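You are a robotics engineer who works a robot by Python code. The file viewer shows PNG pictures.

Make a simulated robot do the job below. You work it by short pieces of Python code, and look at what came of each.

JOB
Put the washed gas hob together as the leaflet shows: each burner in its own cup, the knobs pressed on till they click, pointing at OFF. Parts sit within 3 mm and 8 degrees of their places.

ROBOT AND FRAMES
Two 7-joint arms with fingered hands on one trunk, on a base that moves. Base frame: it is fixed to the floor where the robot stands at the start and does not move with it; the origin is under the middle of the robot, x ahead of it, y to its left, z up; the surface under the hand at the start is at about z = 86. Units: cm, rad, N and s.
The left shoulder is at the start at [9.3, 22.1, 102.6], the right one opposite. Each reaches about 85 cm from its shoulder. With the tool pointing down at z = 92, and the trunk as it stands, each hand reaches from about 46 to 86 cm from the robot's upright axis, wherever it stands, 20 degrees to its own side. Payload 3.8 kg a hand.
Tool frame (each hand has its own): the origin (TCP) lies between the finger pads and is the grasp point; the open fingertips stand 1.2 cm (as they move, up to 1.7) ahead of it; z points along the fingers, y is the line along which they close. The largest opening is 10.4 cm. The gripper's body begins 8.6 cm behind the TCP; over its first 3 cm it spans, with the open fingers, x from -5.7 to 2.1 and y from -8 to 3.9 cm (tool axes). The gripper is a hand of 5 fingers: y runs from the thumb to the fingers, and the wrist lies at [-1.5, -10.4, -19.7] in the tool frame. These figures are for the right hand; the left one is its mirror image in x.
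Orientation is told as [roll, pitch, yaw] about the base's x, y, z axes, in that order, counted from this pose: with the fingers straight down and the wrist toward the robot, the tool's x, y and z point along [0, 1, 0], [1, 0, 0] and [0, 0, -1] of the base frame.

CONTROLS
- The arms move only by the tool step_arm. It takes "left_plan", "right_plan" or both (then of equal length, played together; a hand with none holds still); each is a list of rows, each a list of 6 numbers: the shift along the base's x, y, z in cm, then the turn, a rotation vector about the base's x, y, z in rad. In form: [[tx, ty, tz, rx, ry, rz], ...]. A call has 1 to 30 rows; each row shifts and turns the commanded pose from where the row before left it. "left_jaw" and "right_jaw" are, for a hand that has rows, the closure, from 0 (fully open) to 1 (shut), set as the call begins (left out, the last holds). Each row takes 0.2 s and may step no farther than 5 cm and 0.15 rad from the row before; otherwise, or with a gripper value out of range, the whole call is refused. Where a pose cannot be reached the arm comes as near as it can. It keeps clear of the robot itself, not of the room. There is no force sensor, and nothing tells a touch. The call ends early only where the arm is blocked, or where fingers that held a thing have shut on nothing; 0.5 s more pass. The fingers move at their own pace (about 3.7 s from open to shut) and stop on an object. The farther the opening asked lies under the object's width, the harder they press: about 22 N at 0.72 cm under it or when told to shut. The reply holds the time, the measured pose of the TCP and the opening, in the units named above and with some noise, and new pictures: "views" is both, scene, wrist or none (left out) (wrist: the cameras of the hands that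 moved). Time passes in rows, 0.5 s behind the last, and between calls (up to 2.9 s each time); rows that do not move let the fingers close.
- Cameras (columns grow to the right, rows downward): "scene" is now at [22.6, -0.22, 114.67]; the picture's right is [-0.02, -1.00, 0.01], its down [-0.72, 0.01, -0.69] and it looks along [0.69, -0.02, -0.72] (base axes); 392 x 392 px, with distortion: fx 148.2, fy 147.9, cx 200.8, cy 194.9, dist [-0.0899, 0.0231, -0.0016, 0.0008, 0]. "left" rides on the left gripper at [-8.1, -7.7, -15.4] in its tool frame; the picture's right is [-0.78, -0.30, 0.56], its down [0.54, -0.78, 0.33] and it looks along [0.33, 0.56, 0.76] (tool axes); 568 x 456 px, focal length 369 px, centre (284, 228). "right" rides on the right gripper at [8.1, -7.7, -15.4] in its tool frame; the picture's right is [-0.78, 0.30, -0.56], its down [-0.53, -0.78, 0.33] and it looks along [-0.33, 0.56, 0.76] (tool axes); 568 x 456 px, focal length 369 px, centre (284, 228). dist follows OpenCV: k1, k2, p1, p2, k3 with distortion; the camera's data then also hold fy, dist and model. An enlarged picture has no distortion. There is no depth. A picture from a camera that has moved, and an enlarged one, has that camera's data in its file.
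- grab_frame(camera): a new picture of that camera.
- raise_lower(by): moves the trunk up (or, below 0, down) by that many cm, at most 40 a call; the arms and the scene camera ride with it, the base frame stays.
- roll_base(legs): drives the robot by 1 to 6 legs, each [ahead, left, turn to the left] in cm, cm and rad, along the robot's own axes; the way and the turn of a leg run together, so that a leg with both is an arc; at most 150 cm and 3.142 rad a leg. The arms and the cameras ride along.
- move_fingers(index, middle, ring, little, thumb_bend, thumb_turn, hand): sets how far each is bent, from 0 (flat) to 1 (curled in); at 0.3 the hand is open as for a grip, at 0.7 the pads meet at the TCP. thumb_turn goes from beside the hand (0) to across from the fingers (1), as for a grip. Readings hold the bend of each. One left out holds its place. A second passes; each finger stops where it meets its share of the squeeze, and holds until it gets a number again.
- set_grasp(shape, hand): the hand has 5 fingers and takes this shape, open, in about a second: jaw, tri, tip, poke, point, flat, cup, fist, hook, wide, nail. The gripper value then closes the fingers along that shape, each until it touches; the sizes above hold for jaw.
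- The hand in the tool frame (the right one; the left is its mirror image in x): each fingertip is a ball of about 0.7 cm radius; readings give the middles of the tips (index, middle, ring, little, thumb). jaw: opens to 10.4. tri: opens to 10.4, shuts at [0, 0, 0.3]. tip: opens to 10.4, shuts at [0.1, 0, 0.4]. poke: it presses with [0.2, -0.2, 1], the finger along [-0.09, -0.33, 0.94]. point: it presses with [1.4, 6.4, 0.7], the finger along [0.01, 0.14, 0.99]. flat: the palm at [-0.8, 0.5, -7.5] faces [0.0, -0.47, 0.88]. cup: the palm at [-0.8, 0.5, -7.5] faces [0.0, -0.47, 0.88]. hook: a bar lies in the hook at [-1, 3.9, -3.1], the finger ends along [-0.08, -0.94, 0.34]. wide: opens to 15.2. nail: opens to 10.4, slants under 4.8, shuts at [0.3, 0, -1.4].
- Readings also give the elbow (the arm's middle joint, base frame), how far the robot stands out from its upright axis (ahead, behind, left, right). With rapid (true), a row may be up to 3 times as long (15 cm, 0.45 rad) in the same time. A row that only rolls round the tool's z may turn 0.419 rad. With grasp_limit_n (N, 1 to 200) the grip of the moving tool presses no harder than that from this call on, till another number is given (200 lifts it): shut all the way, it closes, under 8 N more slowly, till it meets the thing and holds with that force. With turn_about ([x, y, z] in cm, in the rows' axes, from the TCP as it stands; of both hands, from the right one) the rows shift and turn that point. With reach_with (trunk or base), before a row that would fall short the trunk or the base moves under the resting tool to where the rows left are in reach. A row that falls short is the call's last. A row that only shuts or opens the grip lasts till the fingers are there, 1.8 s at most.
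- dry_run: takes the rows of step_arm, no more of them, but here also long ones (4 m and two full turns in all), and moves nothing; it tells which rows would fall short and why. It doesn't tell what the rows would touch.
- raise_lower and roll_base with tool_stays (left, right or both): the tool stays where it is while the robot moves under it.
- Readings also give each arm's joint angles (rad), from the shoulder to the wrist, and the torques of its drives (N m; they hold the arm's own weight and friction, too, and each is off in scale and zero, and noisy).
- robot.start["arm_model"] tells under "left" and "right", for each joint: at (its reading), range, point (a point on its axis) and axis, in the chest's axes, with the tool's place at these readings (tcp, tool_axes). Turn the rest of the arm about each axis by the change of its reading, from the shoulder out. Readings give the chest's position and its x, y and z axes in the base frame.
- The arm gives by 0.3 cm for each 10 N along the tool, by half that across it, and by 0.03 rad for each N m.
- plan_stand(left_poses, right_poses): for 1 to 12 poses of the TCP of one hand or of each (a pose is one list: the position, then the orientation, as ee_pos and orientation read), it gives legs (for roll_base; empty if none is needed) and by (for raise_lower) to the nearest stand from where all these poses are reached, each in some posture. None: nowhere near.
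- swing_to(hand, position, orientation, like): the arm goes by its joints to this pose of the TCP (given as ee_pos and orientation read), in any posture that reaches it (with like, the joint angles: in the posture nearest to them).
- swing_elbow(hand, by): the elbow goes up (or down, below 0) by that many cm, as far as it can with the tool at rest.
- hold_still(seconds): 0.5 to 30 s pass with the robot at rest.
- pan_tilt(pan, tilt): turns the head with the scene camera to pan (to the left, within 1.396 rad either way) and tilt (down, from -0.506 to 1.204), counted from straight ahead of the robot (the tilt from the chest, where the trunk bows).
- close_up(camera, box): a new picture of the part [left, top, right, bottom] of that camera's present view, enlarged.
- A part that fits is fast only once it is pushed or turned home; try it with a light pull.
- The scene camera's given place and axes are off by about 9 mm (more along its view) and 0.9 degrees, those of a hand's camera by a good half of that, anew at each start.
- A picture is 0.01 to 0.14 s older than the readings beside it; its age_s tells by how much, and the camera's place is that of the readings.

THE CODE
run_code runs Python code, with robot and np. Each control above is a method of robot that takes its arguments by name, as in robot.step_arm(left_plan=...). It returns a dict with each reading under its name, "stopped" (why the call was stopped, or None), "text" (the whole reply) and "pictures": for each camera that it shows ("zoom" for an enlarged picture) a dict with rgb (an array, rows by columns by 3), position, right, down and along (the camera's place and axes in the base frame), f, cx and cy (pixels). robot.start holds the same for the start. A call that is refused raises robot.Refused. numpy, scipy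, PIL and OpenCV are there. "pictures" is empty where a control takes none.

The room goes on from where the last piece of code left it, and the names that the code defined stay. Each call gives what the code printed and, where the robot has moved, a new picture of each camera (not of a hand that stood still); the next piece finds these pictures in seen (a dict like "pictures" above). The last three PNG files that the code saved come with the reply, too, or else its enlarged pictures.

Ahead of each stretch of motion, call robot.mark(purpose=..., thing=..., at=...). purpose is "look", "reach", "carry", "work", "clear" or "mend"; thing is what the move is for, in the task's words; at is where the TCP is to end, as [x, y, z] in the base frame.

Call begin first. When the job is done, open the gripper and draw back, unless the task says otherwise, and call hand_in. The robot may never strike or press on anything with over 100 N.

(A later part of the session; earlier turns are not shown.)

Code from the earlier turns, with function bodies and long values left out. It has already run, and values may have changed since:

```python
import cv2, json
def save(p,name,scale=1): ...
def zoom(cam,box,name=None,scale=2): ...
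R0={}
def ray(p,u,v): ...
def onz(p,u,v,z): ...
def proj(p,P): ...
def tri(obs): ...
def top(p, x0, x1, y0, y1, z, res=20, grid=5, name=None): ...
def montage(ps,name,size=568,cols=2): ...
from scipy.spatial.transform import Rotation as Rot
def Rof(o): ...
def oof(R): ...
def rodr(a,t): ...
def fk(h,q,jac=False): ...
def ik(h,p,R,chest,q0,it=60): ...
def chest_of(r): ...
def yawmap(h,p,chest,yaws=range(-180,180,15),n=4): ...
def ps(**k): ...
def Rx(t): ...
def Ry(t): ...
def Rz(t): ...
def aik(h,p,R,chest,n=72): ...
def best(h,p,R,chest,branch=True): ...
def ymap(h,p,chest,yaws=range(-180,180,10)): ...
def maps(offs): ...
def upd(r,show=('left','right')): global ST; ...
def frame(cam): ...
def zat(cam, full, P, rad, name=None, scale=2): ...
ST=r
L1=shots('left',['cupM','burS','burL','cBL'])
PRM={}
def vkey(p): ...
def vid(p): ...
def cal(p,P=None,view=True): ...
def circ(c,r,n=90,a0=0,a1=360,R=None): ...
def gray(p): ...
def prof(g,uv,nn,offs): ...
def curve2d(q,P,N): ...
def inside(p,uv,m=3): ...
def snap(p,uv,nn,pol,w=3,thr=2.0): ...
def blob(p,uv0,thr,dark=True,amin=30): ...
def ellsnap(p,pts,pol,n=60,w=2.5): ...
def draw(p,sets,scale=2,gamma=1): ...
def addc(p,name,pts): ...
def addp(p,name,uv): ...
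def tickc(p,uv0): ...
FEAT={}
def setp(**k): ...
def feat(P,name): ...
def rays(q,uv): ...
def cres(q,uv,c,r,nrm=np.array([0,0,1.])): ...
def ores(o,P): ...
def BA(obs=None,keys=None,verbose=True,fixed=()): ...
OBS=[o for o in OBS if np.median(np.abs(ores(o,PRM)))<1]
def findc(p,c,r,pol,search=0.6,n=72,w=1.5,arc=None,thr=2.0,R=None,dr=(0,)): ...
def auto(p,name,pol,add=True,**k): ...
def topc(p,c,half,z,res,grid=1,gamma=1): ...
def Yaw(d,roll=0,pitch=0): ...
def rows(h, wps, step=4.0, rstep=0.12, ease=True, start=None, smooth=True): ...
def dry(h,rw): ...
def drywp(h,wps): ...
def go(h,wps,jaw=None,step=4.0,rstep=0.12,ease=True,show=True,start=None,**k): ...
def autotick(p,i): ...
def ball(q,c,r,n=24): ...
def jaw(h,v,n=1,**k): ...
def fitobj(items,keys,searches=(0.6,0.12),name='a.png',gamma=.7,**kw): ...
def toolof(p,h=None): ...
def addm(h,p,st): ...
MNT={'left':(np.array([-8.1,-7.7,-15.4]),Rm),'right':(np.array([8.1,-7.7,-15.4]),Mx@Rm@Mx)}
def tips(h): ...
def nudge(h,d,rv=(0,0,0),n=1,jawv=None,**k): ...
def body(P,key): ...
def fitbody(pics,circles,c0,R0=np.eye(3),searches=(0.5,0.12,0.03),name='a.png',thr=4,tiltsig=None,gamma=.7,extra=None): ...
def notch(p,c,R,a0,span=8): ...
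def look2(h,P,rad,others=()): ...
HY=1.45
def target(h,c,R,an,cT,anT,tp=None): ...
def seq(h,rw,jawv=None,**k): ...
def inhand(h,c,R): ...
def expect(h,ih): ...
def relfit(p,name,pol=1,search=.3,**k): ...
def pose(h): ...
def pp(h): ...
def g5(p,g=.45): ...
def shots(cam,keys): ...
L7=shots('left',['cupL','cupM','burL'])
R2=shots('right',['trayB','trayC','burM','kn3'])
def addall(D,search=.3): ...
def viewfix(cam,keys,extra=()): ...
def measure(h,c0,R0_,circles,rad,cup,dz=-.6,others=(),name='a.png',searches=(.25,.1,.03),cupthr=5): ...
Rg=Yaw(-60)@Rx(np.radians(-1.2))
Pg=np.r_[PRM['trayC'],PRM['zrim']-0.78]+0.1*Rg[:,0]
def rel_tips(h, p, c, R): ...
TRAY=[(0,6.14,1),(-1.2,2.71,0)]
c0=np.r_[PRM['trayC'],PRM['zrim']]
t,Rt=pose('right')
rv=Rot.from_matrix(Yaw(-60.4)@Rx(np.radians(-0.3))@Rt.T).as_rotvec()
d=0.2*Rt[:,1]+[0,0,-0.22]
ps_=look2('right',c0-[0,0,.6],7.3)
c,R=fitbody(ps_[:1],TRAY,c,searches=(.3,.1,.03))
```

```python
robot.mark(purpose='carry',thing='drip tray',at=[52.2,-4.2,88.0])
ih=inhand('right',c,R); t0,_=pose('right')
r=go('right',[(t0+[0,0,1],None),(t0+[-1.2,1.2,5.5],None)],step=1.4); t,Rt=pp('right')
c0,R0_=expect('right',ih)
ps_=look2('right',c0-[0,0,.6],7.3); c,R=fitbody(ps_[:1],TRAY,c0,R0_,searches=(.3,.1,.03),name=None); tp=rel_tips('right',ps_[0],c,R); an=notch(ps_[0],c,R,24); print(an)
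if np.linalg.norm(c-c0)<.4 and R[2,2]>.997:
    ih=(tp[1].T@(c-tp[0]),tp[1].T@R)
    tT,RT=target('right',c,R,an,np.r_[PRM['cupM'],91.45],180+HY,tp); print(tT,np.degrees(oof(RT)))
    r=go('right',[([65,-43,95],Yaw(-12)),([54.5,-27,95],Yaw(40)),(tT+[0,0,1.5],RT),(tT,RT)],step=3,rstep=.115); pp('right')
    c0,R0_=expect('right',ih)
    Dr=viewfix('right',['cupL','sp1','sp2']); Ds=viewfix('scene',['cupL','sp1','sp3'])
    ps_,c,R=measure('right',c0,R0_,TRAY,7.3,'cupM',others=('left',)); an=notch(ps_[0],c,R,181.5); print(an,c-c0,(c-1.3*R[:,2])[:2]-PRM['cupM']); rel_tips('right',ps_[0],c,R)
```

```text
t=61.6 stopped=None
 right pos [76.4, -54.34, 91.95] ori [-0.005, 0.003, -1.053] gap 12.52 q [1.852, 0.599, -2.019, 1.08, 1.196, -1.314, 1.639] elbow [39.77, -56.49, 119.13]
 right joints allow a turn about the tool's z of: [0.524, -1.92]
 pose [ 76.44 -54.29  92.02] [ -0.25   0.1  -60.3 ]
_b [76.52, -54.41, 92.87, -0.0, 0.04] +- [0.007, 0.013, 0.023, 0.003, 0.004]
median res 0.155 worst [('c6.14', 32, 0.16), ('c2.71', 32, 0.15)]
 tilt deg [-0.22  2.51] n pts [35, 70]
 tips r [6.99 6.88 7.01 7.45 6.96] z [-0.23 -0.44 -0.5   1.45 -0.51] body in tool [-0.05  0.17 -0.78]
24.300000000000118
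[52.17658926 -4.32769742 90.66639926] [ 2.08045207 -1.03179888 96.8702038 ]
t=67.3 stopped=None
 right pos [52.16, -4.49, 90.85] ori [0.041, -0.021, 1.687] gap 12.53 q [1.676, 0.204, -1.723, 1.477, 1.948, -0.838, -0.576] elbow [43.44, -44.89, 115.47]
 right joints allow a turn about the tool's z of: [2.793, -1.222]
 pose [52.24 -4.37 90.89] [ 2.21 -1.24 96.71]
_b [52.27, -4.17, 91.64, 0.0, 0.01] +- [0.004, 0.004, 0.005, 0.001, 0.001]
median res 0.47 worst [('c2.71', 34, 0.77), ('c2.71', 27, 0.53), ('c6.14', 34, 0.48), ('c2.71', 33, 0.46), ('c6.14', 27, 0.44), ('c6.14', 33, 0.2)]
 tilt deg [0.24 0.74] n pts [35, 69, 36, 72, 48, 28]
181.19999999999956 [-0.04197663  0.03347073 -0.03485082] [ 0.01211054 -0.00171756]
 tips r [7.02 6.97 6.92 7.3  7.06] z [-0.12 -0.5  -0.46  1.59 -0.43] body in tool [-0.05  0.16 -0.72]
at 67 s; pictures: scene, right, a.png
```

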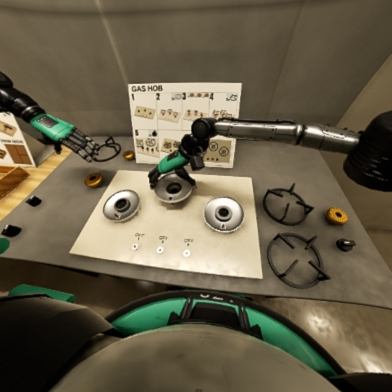

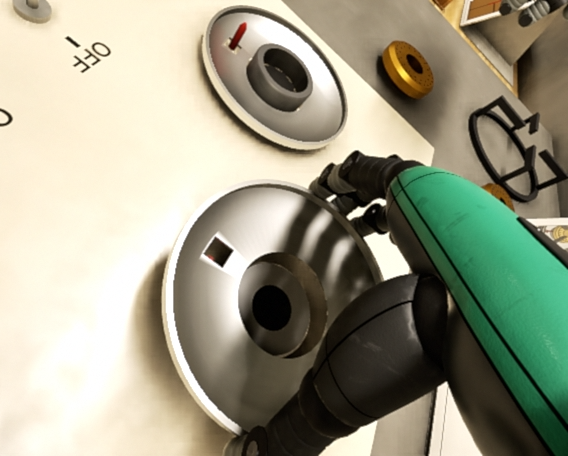

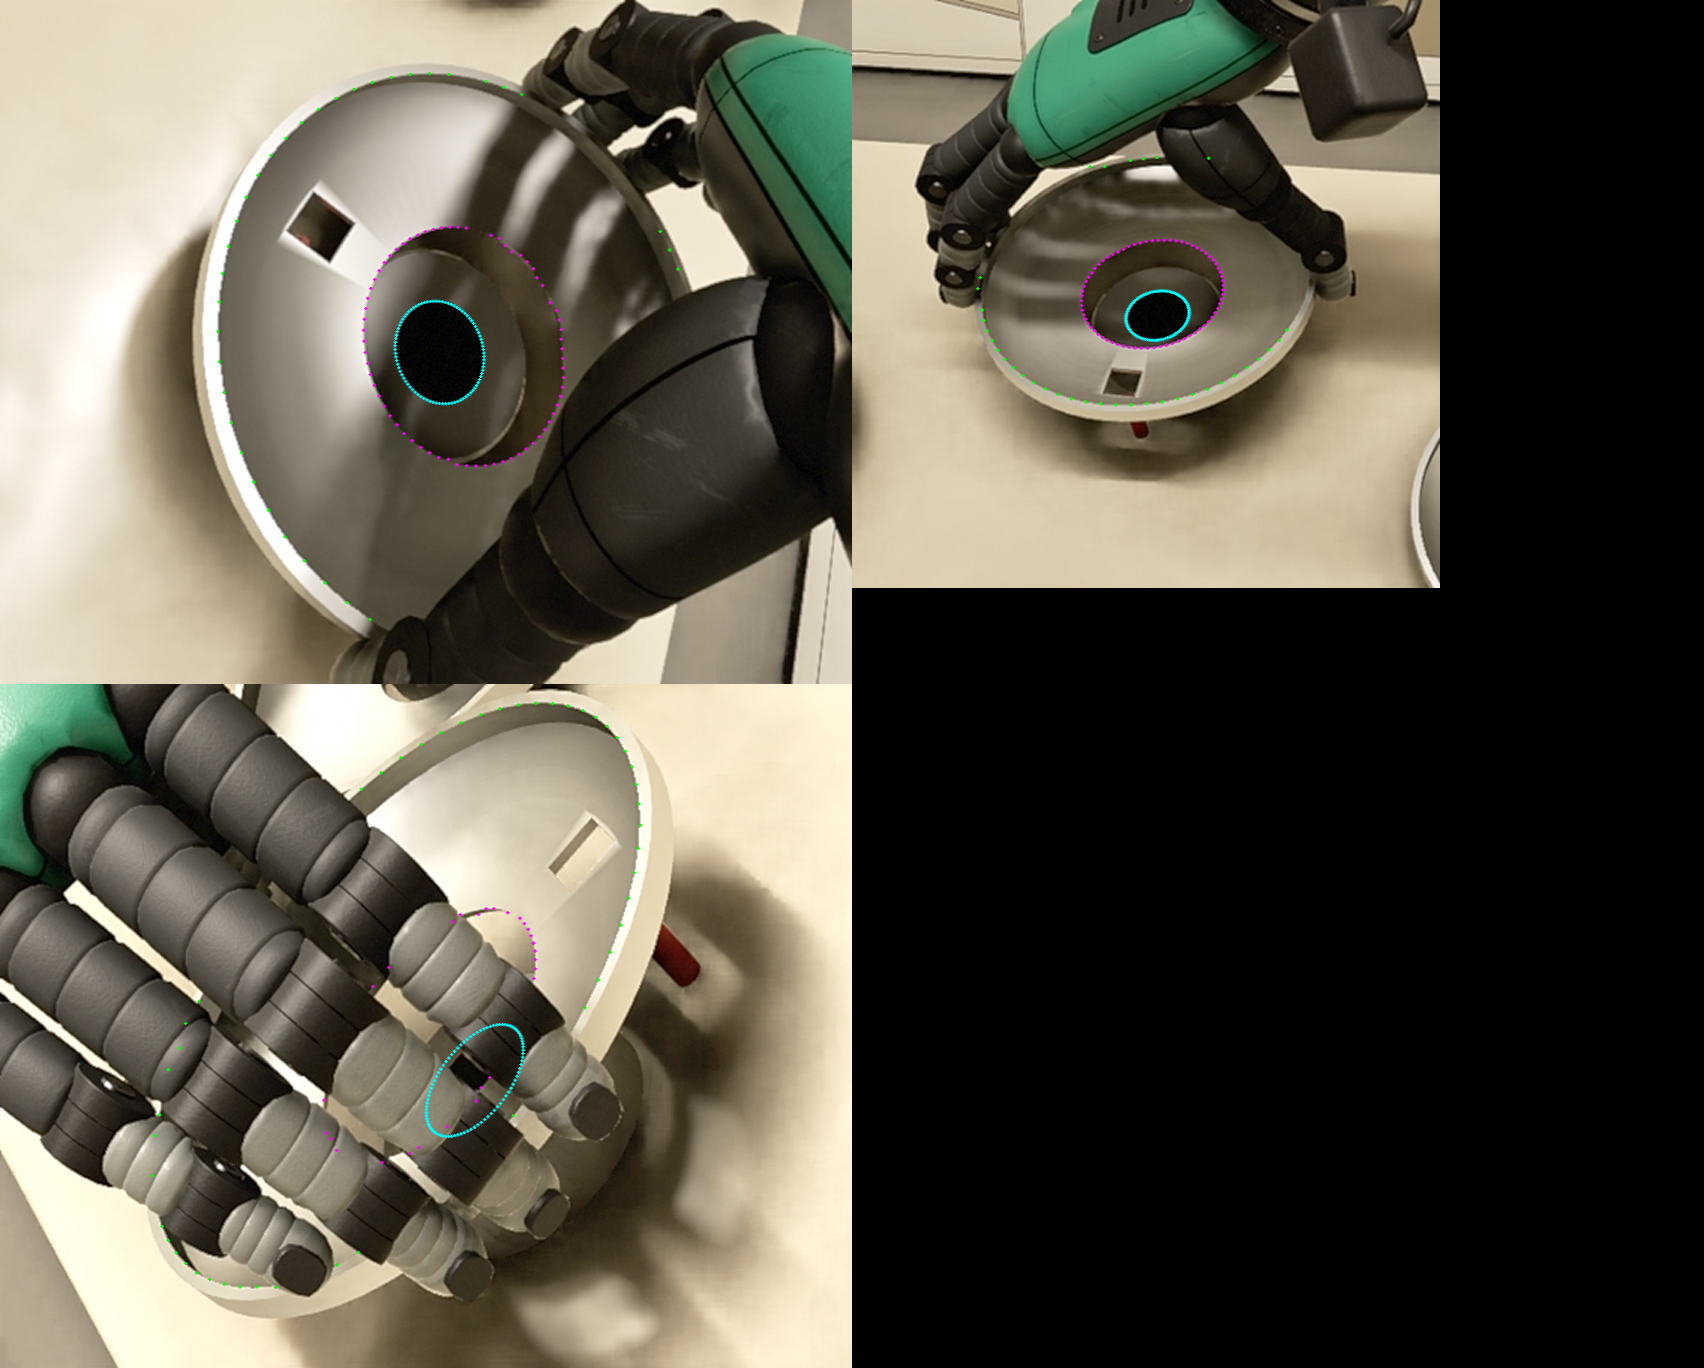

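```python
OBS[:]=[o for o in OBS if o['p'] is not ps_[2]]
BA(verbose=['right_t','right_r','zhob','cupM','cupL','cupR'])
ih=inhand('right',c,R)
seq('right',[[0,0,-.35],[0,0,-.4],[0,0,-.25]])
c0,R0_=expect('right',ih)
ps_,c,R=measure('right',c0,R0_,TRAY,7.3,'cupM'); an=notch(ps_[0],c,R,181.5); e=(c-1.3*R[:,2])[:2]-PRM['cupM']; print(an,c-c0,e)
if np.linalg.norm(e)<.2:
    dz=PRM['zhob'][0]+1.42-c[2]
    seq('right',[[-e[0]*.8,-e[1]*.8,dz*.05]]+[[0,0,dz*f] for f in(.1,.2,.25,.25,.15)])
    ps_=look2('right',np.r_[PRM['cupM'],88],7.3); montage(ps_,'b.png')
```

```text
right_t [0.0, -0.33, 0.31] +- [0.095, 0.074, 0.128]
right_r [-0.0045, -0.0108, -0.0041] +- [0.001, 0.001, 0.001]
zhob [87.3] +- [0.173]
cupL [44.8, 12.65] +- [0.042, 0.041]
cupM [52.25, -4.15] +- [0.036, 0.035]
cupR [45.72, -21.32] +- [0.034, 0.032]
median res 0.09 worst [('tick3', 0, 0.23), ('trayA_rim', 7, 0.23), ('trayA2_rim', 3, 0.23), ('tick3', 27, 0.19), ('burM_h', 24, 0.18), ('tick3', 27, 0.18), ('burM_h', 20, 0.16), ('tick1', 25, 0.16)]
t=68.3 stopped=None
 right pos [52.24, -4.45, 89.68] ori [0.041, -0.021, 1.687] gap 12.52 q [1.655, 0.199, -1.728, 1.464, 1.937, -0.827, -0.585] elbow [43.48, -44.99, 114.7]
 right joints allow a turn about the tool's z of: [0.524, -1.222]
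 pose [52.28 -4.37 89.73] [ 2.26 -1.17 96.71]
_b [52.35, -4.13, 90.57, 0.0, 0.02] +- [0.007, 0.008, 0.015, 0.003, 0.002]
median res 0.15 worst [('c2.71', 35, 0.3), ('c2.71', 27, 0.18), ('c6.14', 27, 0.12), ('c6.14', 35, 0.11)]
 tilt deg [0.08 0.96] n pts [34, 69, 45, 72]
181.29999999999956 [0.04719769 0.0401636  0.09541139] [0.07753471 0.01715278]
t=70.0 stopped=None
 right pos [52.07, -4.35, 87.83] ori [0.037, -0.02, 1.688] gap 12.52 q [1.618, 0.195, -1.742, 1.454, 1.913, -0.805, -0.597] elbow [43.3, -44.89, 113.7]
 right joints allow a turn about the tool's z of: [0.349, -1.222]
 pose [52.16 -4.3  87.85] [ 2.1  -1.2  96.69]
at 70 s; pictures: scene, right, a.png, b.png
```

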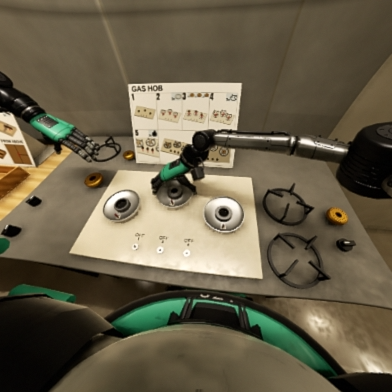

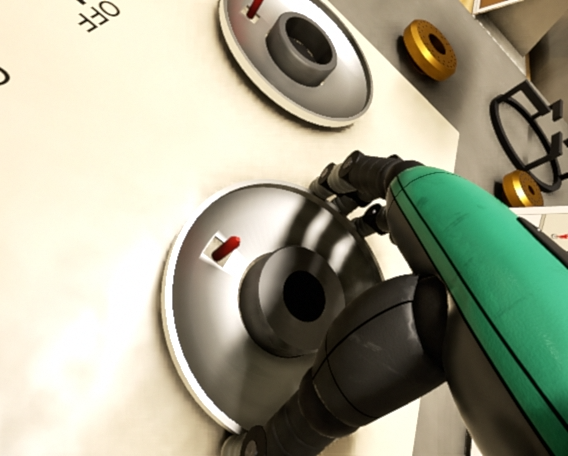

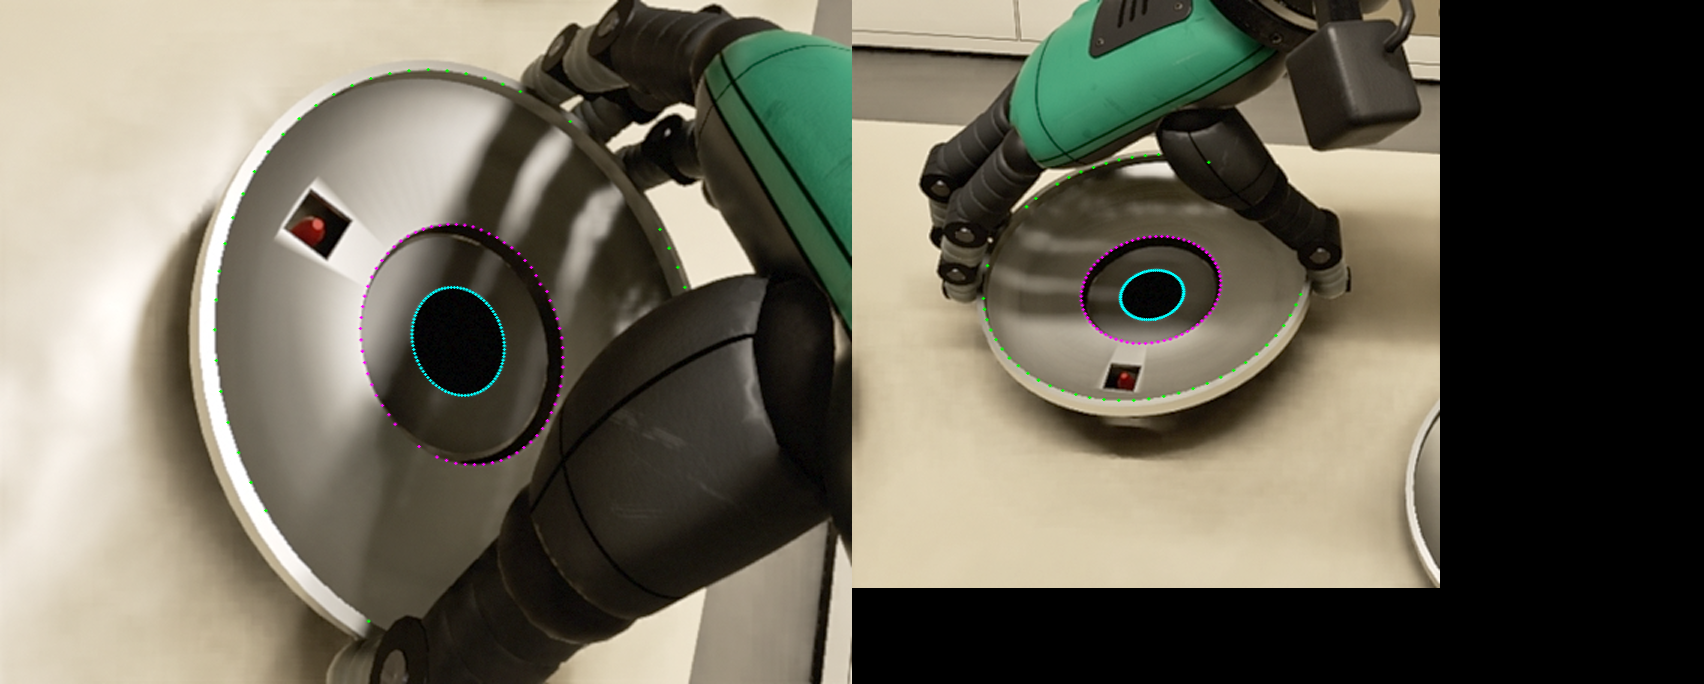

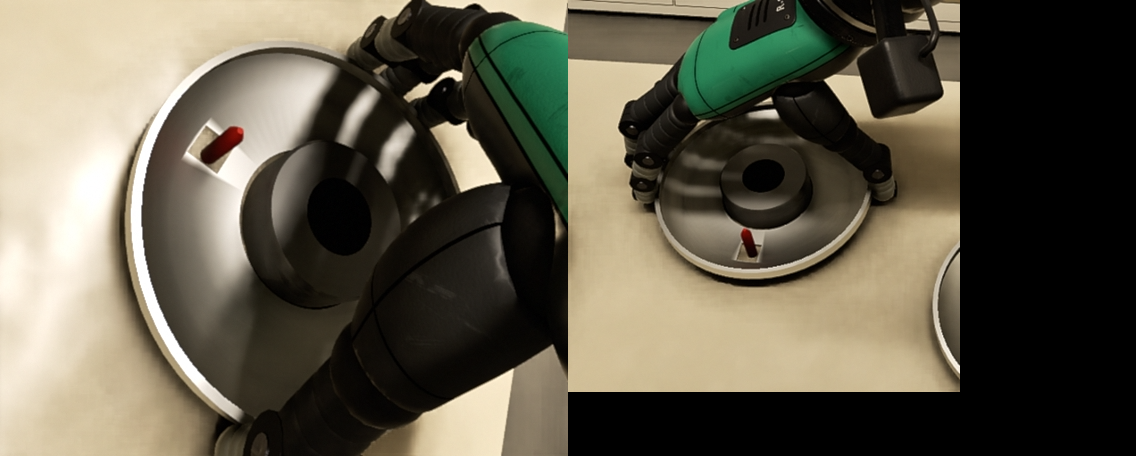

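```python
R5=shots('right',['burL','burS','sup1'])
def overlay(p,c,circs,scale=1.5,gamma=.5,n=50): return draw(p,[proj(cal(p),circ(np.r_[c[:2],z],r,n)[0]) for z,r in circs],scale,gamma)
zb=PRM['zbur'][0]
for k,rt in(('S',2.1),('M',2.6),('L',3.1)):
    PRM['t'+k]=np.array([rt]); FEAT['bur%s_t'%k]=('bur'+k,'zbur','t'+k)
for p,k in((L1['burS'],'S'),(R2['burM'],'M'),(R0['kb'],'M'),(L7['burL'],'L')):
    auto(p,'bur%s_t'%k,-1,search=.03,dr=np.arange(-.3,.3,.03))
BA([o for o in OBS if o['name'].endswith('_t')],['tS','tM','tL'])
montage([overlay(p,PRM['bur'+k],[(zb,PRM['t'+k][0]),(zb-.5,PRM['t'+k][0]+.4),(zb-1.4,PRM['t'+k][0]+.4),(86.1,PRM[rr][0]-.13)]) for p,k,rr in((R5['burL'],'L','rL'),(R5['burS'],'S','rM'))],'a.png')
montage([cv2.resize(g5(R5[k],.4),None,fx=1.5,fy=1.5) for k in('burL','sup1')],'b.png')
```

```text
tS [2.2] +- [0.004]
tM [2.61] +- [0.002]
tL [3.2] +- [0.003]
median res 0.09 worst [('burL_t', 19, 0.18), ('burM_t', 20, 0.1), ('burS_t', 6, 0.08), ('burM_t', 4, 0.07)]
at 70 s; pictures: a.png, b.png
```

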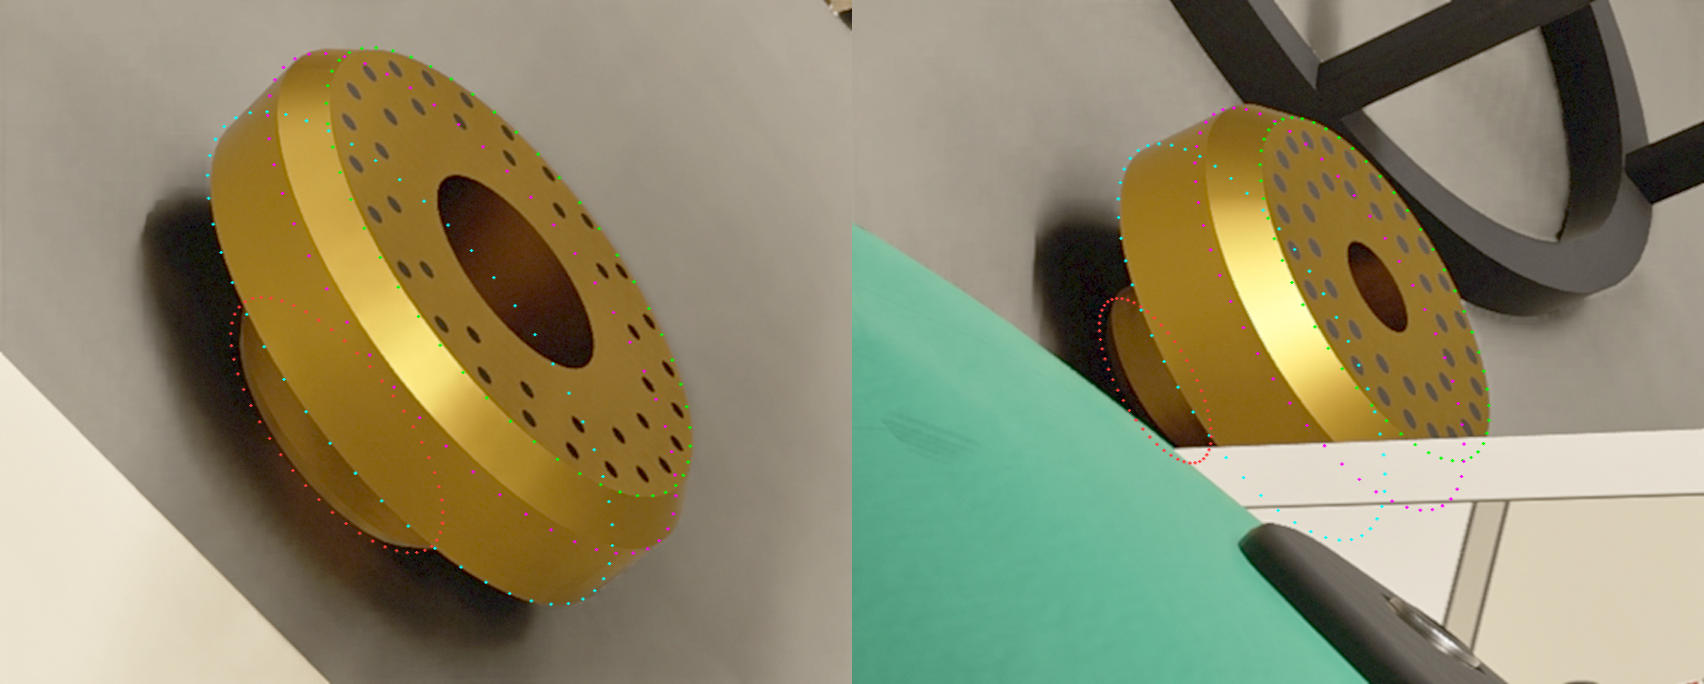

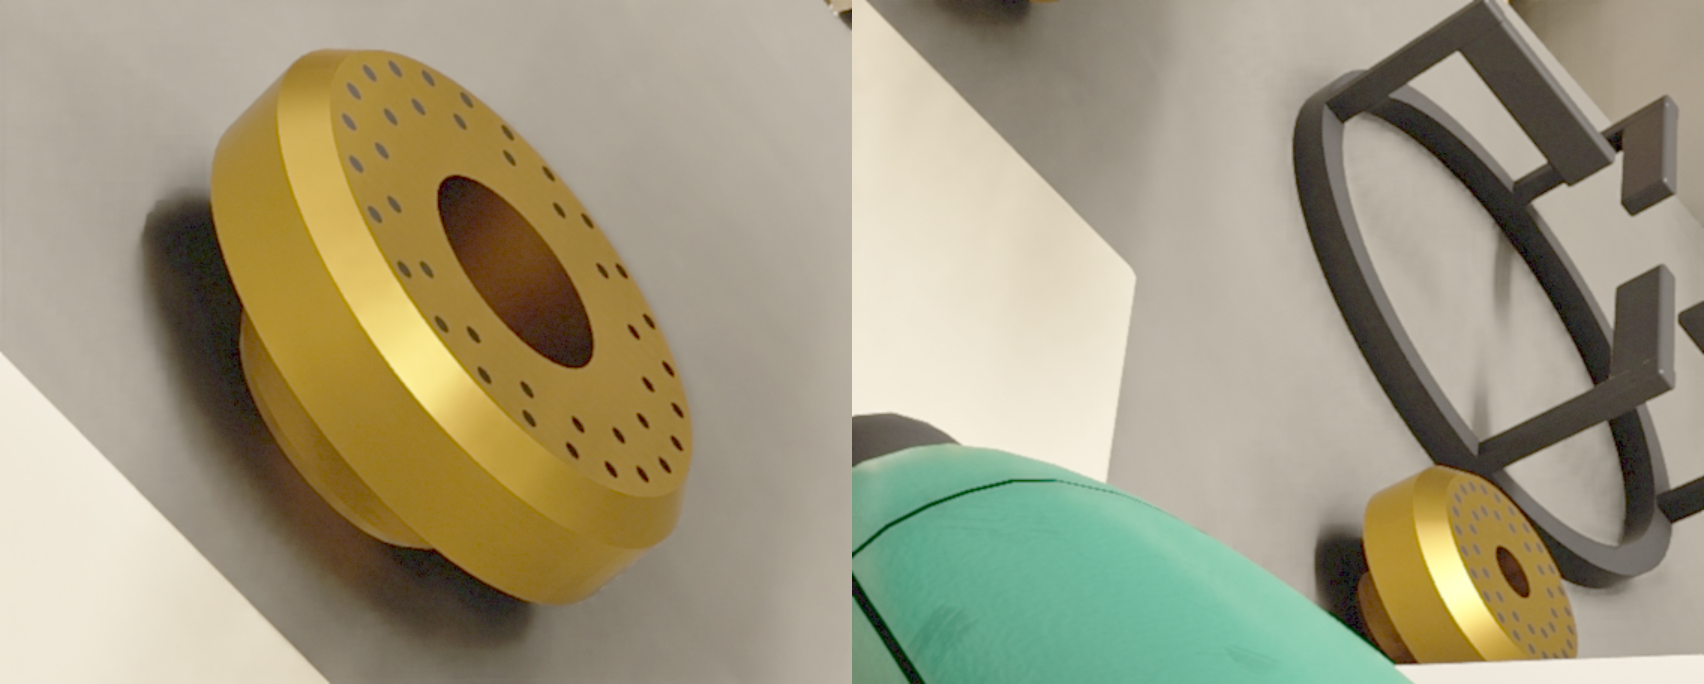

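```python
robot.mark(purpose='clear',thing='drip tray',at=[52.2,-4.3,93])
nudge('right',[0,0,0],n=3,jawv=0.06)
t,Rt=pose('right'); Rg=Yaw(95)
robot.mark(purpose='reach',thing='medium burner',at=[48.9,-57.7,88.6])
wp=[(t+[0,0,5.5],None),([51,-15,96],Rg),(np.r_[PRM['burM'],95.5],Rg)]
r=go('right',wp); pp('right')
r=upd(robot.set_grasp(shape='tri',hand='right'),('right',)); print(r['right_fingertips'])
Ds=viewfix('scene',['sp1','sp3','burM','cupL','cupR','cupM']); Dr=viewfix('right',['burM','cupR','cupM']); auto(Dr['burM'],'burM_t',-1,search=.3)
R6=shots('right',['sup2','sup3','kn3'])
BA(verbose=['burM','zbur','v%d'%vid(Dr['burM'])])
TP={}
for k in 'LMR':
    p=zat('scene',cal(Ds['full']),np.r_[PRM['cup'+k],88],7); TP[k]=p
    PRM['tr'+k]=PRM['cup'+k].copy(); FEAT['tr%s_rim'%k]=('tr'+k,'ztr','rrim'); PRM.setdefault('ztr',np.array([88.65])); auto(p,'tr%s_rim'%k,1,search=.2)
BA(verbose=['trL','trM','trR','ztr','cupL','cupM','cupR','zhob'])
montage(list(TP.values()),'a.png',cols=3)
```

```text
t=71.5 stopped=None
 right pos [52.07, -4.35, 87.8] ori [0.037, -0.02, 1.688] gap 14.43 q [1.616, 0.194, -1.742, 1.454, 1.913, -0.805, -0.599] elbow [43.31, -44.73, 113.58]
 right joints allow a turn about the tool's z of: [0.349, -1.222]
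 pose [52.17 -4.3  87.82] [ 2.11 -1.19 96.69]
t=75.1 stopped=None
 right pos [48.89, -57.94, 95.39] ori [0.0, -0.007, 1.665] gap 14.43 q [1.67, 1.52, -1.581, 1.691, 2.217, -1.496, -1.531] elbow [18.54, -70.95, 116.31]
 right joints allow a turn about the tool's z of: [4.014, -1.92]
 pose [ 48.98 -57.88  95.39] [-1.000e-02 -4.000e-01  9.536e+01]
t=76.0 stopped=None
 right pos [48.8, -57.9, 95.27] ori [-0.001, -0.003, 1.665] gap 10.36 q [1.67, 1.522, -1.581, 1.696, 2.213, -1.494, -1.527] elbow [18.54, -70.95, 116.31]
[[0.95, 5.9, 0.21], [-0.93, 6.03, 0.4], [-2.57, -0.6, -5.2], [-3.79, -0.76, -5.49], [0.12, -5.97, 0.08]]
zbur [88.68] +- [0.168]
burM [48.99, -57.69] +- [0.038, 0.038]
v37 [0.0158, 0.0427, -0.0101, -0.0006, 0.0009, 0.0001] +- 
median res 0.1 worst [('burM_h', 37, 0.32), ('tick3', 0, 0.26), ('tick1', 25, 0.24), ('trayA_rim', 7, 0.23), ('trayA2_rim', 3, 0.22), ('burM_h', 24, 0.22), ('tick3', 27, 0.2), ('burM_h', 4, 0.18)]
zhob [87.29] +- [0.169]
cupL [44.8, 12.64] +- [0.039, 0.039]
cupM [52.25, -4.15] +- [0.032, 0.031]
cupR [45.71, -21.33] +- [0.028, 0.027]
trL [44.8, 12.73] +- [0.047, 0.051]
ztr [88.66] +- [0.171]
trM [52.21, -4.14] +- [0.045, 0.037]
trR [45.85, -21.43] +- [0.038, 0.03]
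median res 0.09 worst [('burM_h', 37, 0.32), ('tick3', 0, 0.27), ('tick1', 25, 0.25), ('trayA_rim', 7, 0.23), ('trayA2_rim', 3, 0.22), ('burM_h', 24, 0.22), ('tick3', 27, 0.2), ('burM_h', 4, 0.18)]
at 76 s; pictures: scene, right, a.png
```

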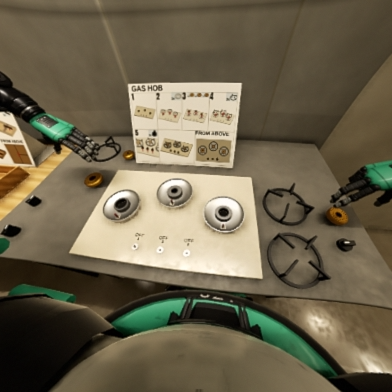

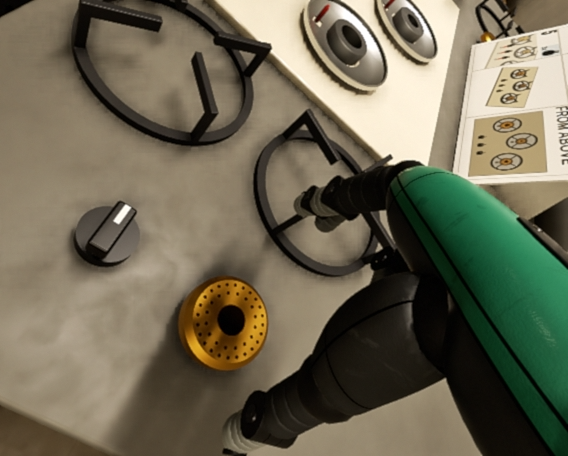

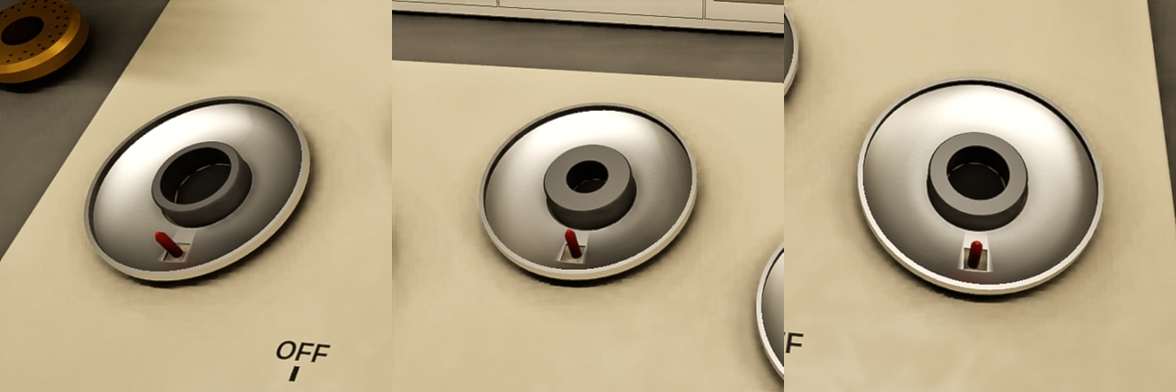

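```python
Pg=np.r_[PRM['burM'],88.75]-0.05*Rg[:,0]
r=go('right',[(Pg,Rg)],step=1.5,jaw=0.29); t,Rt=pp('right'); print(Pg-t,r['right_fingertips'])
BUR={k:[(0,PRM['t'+k][0],0),(0,PRM['h'+k][0],1)] for k in 'SML'}
c0=np.r_[PRM['burM'],PRM['zbur']]
ps_=look2('right',c0-[0,0,.6],4.5); c,R=fitbody(ps_[:1],BUR['M'],c0,searches=(.3,.1,.03)); tp=rel_tips('right',ps_[0],c,R)
```

```text
t=77.7 stopped=None
 right pos [49.29, -57.61, 89.09] ori [0.003, -0.004, 1.656] gap 7.45 q [1.553, 1.482, -1.635, 1.662, 2.203, -1.353, -1.618] elbow [19.52, -70.75, 115.27]
 right joints allow a turn about the tool's z of: [3.84, -1.92]
 pose [ 49.29 -57.44  89.04] [ 0.14 -0.23 94.84]
[-0.24732926 -0.25151749 -0.28805244] [[0.84, 4.46, 0.43], [-0.83, 4.34, 0.39], [-2.52, -0.76, -5.51], [-3.64, -0.83, -6.21], [-0.03, -4.58, 0.24]]
_b [48.97, -57.49, 88.6, -0.0, -0.0] +- [0.013, 0.014, 0.029, 0.005, 0.005]
median res 0.285 worst [('c0.98', 38, 0.47), ('c2.60', 38, 0.1)]
 tilt deg [-0.07 -0.18] n pts [53, 72]
 tips r [4.69 4.68 2.94 4.06 4.4 ] z [-0.01  0.02  5.88  6.58  0.12] body in tool [ 0.33 -0.2   0.39]
at 78 s; pictures: scene, right, a.png
```

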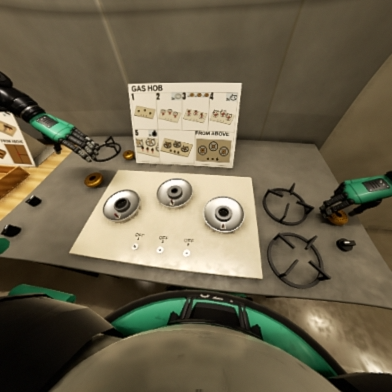

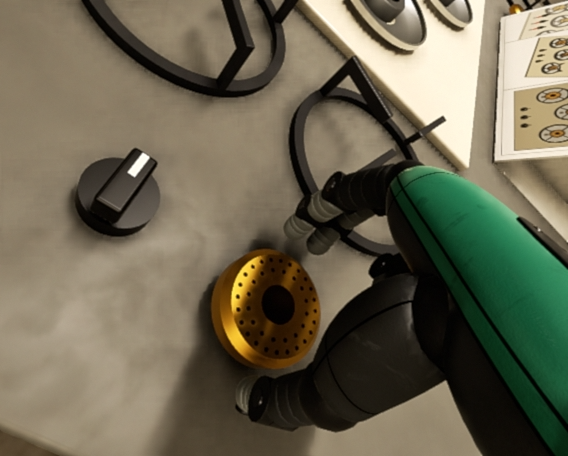

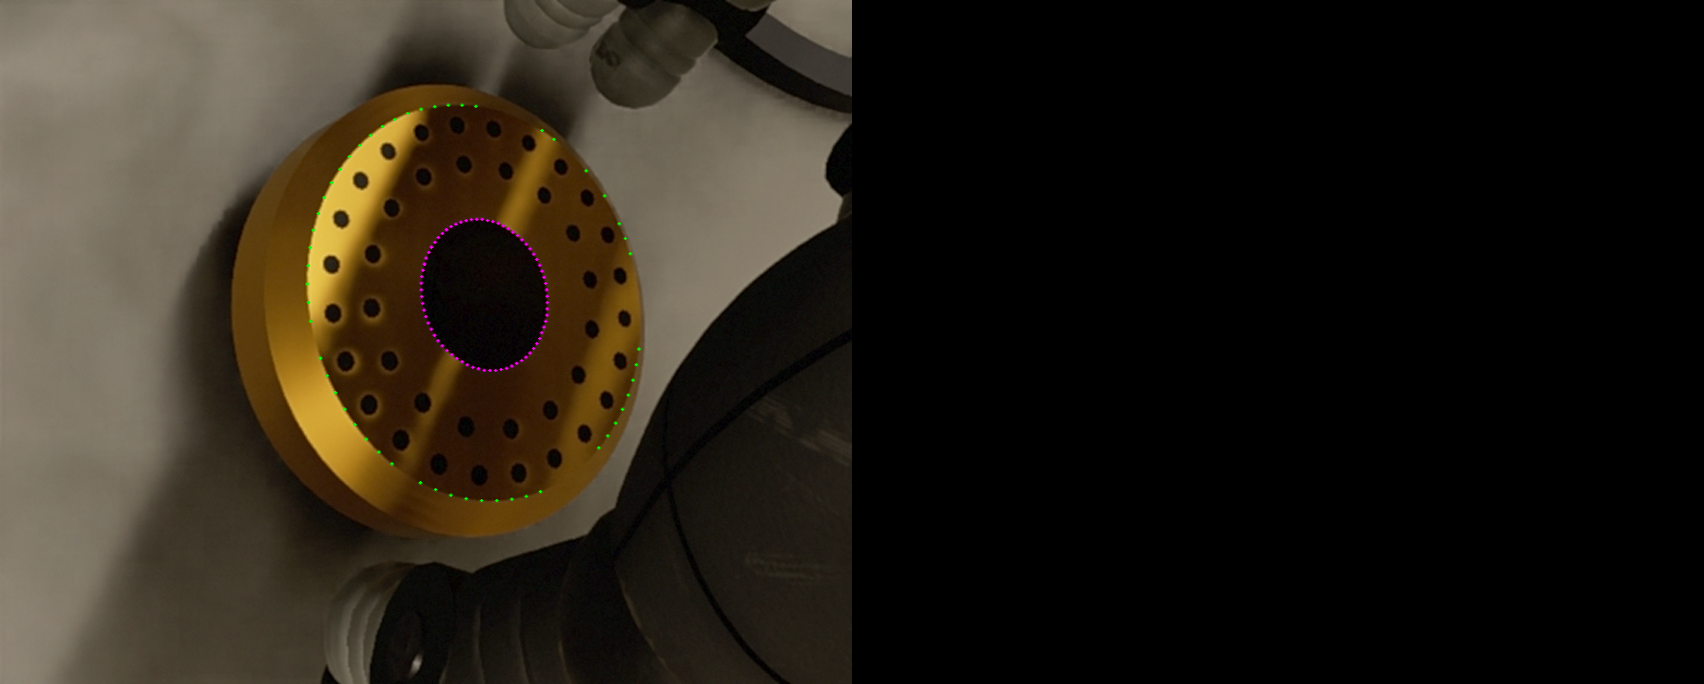

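```python
def grab_burner(h,k,c,tp,jawv):
    t,Rt=tp; d=Rt@(Rt.T@(c-t)-[0,-0.08,-0.62])
    seq(h,[d*.5,d*.5])
    seq(h,[[0]*3]*3,jawv=jawv,grasp_limit_n=8)
    ps=look2(h,c-[0,0,.6],PRM['t'+k][0]+1.8); c,R=fitbody(ps[:1],BUR[k],c,searches=(.4,.1,.03)); tp=rel_tips(h,ps[0],c,R)
    return c,R,tp
c,R,tp=grab_burner('right','M',c,tp,0.5)
```

```text
t=78.4 stopped=None
 right pos [48.89, -57.83, 88.03] ori [0.003, -0.004, 1.656] gap 7.45 q [1.534, 1.491, -1.644, 1.663, 2.203, -1.333, -1.639] elbow [19.28, -70.71, 115.29]
 right joints allow a turn about the tool's z of: [3.84, -1.92]
 pose [ 48.94 -57.76  88.06] [ 0.1  -0.21 94.89]
t=80.3 stopped=None
 right pos [48.91, -57.82, 88.04] ori [0.003, -0.002, 1.656] gap 5.36 q [1.534, 1.491, -1.644, 1.663, 2.203, -1.333, -1.639] elbow [19.28, -70.71, 115.29]
 right joints allow a turn about the tool's z of: [3.84, -1.92]
 pose [ 48.96 -57.75  88.07] [ 9.000e-02 -1.400e-01  9.488e+01]
_b [49.08, -57.65, 88.66, -0.0, -0.01] +- [0.014, 0.015, 0.029, 0.005, 0.005]
median res 0.385 worst [('c0.98', 39, 0.49), ('c2.60', 39, 0.28)]
 tilt deg [-0.25 -0.58] n pts [53, 69]
 tips r [3.49 3.6  2.64 3.68 3.55] z [-0.96 -0.94  5.69  6.18 -0.89] body in tool [-0.08  0.04 -0.57]
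at 80 s; pictures: scene, right, a.png
```

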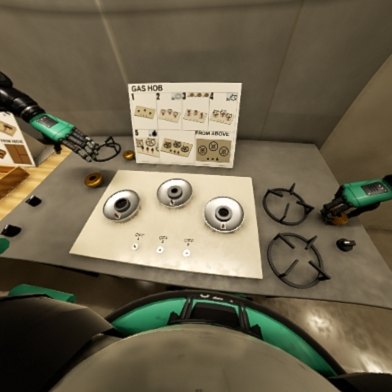

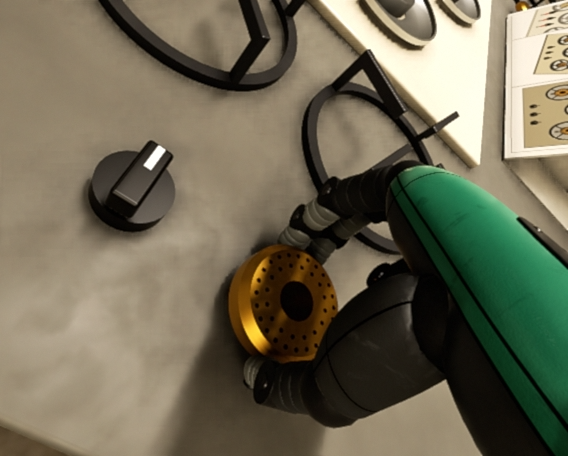

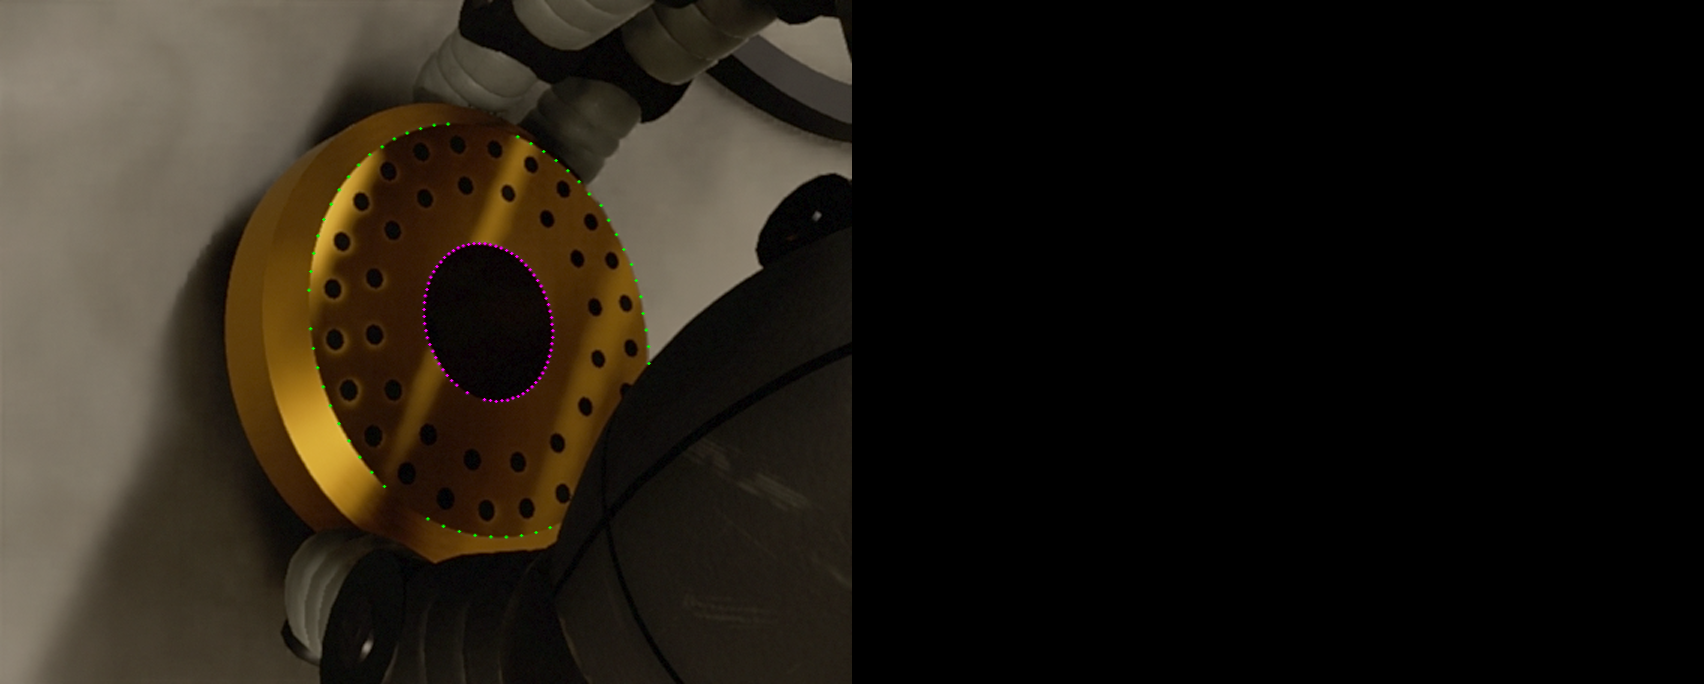

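```python
def measure2(h,c0,R0_,circles,rad,k,dz=-.6,others=(),name='a.png',searches=(.25,.1,.03)):
    ps=look2(h,c0+[0,0,dz],rad,others); pt=look2(h,np.r_[PRM['tr'+k],88.4],7,others)
    ks=list({'v%d'%vid(p) for p in ps+pt})
    for kk in ks: PRM.setdefault(kk,np.zeros(6))
    for s in(.25,.05):
        for p in pt: auto(p,'tr%s_rim'%k,1,search=s,thr=5)
        BA([o for o in OBS if 'v%d'%vid(o['p']) in ks],ks,verbose=s<.1)
    c,R=fitbody(ps,circles,c0,R0_,searches=searches,name=name); return ps,c,R
def lift_carry_burner(h,k,cup,c,R,tp,jawv,via,yaw,up=7.3,side=(0,0)):
    ih=(tp[1].T@(c-tp[0]),tp[1].T@R); t0,_=pose(h)
    robot.mark(purpose='carry',thing='burner',at=[float(PRM['cup'+cup][0]),float(PRM['cup'+cup][1]),89.9])
    r=robot.step_arm(**{h+'_plan':[[0]*6]+rows(h,[(t0+[0,0,1.2],None),(t0+[side[0],side[1],up],None)],step=1.6),h+'_jaw':jawv},grasp_limit_n=9); upd(r,(h,))
    c0,R0_=expect(h,ih); ps=look2(h,c0-[0,0,.6],PRM['t'+k][0]+1.8); c,R=fitbody(ps[:1],BUR[k],c0,R0_,searches=(.4,.1,.03)); tp=rel_tips(h,ps[0],c,R)
    if np.linalg.norm(c-c0)>.45 or R[2,2]<.99: print('SLIPPED'); return c,R,ih
    ih=(tp[1].T@(c-tp[0]),tp[1].T@R)
    tT,RT=target(h,c,R,np.degrees(oof(tp[1])[2]),np.r_[PRM['cup'+cup],PRM['zcup'][0]+2.6+.45],yaw,tp)
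    go(h,via+[(tT+[0,0,2],RT),(tT,RT)],step=3,rstep=.115); pp(h)
    c0,R0_=expect(h,ih); ps,c,R=measure2(h,c0,R0_,BUR[k],PRM['t'+k][0]+1.8,cup); tp=rel_tips(h,ps[0],c,R)
    print('stem end off',np.round(c-2.55*R[:,2]-np.r_[PRM['cup'+cup],PRM['zcup']],2))
    return c,R,(tp[1].T@(c-tp[0]),tp[1].T@R)
c,R,ih=lift_carry_burner('right','M','R',c,R,tp,0.56,[([47,-33,95.5],None)],100,side=(0,1))
```

```text
t=82.2 stopped=None
 right pos [48.78, -56.73, 95.32] ori [0.003, -0.004, 1.656] gap 5.26 q [1.613, 1.522, -1.525, 1.733, 2.208, -1.468, -1.492] elbow [18.32, -70.93, 116.05]
 right joints allow a turn about the tool's z of: [3.84, -1.92]
_b [48.93, -56.59, 95.89, -0.0, 0.02] +- [0.014, 0.016, 0.03, 0.005, 0.005]
median res 0.17500000000000002 worst [('c2.60', 40, 0.27), ('c0.98', 40, 0.08)]
 tilt deg [-0.04  1.19] n pts [52, 23]
 tips r [3.43 3.55 2.24 3.5  3.51] z [-0.88 -0.9   5.97  6.53 -0.84] body in tool [-0.12 -0.01 -0.53]
t=85.4 stopped=None
 right pos [45.71, -21.41, 91.46] ori [-0.02, 0.003, 1.742] gap 5.26 q [1.613, 0.834, -1.642, 2.093, 1.792, -0.92, -0.609] elbow [35.82, -61.58, 114.25]
 right joints allow a turn about the tool's z of: [2.967, -2.793]
 pose [ 45.71 -21.34  91.5 ] [-1.14  0.14 99.78]
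v41 [0.0119, -0.009, -0.0397, -0.0002, 0.0002, -0.0002] +- 
v27 [-0.0122, 0.0066, -0.0026, 0.0001, 0.0, 0.0002] +- 
median res 0.1 worst [('tick3', 27, 0.21), ('tick3', 27, 0.17), ('cupM_in', 27, 0.14), ('tick1', 27, 0.14), ('burM_h', 27, 0.12), ('trR_rim', 27, 0.12), ('cupL_in', 27, 0.1), ('cupM_in', 27, 0.1)]
_b [45.83, -21.27, 92.11, 0.0, -0.01] +- [0.007, 0.006, 0.012, 0.004, 0.004]
median res 0.405 worst [('c0.98', 41, 0.57), ('c2.60', 27, 0.53), ('c2.60', 41, 0.28), ('c0.98', 27, 0.23)]
 tilt deg [ 0.21 -0.3 ] n pts [52, 72, 64, 72]
 tips r [3.43 3.55 2.24 3.5  3.52] z [-0.89 -0.91  5.99  6.54 -0.79] body in tool [-0.14 -0.01 -0.52]
stem end off [0.13 0.07 0.48]
at 85 s; pictures: scene, right, a.png
```

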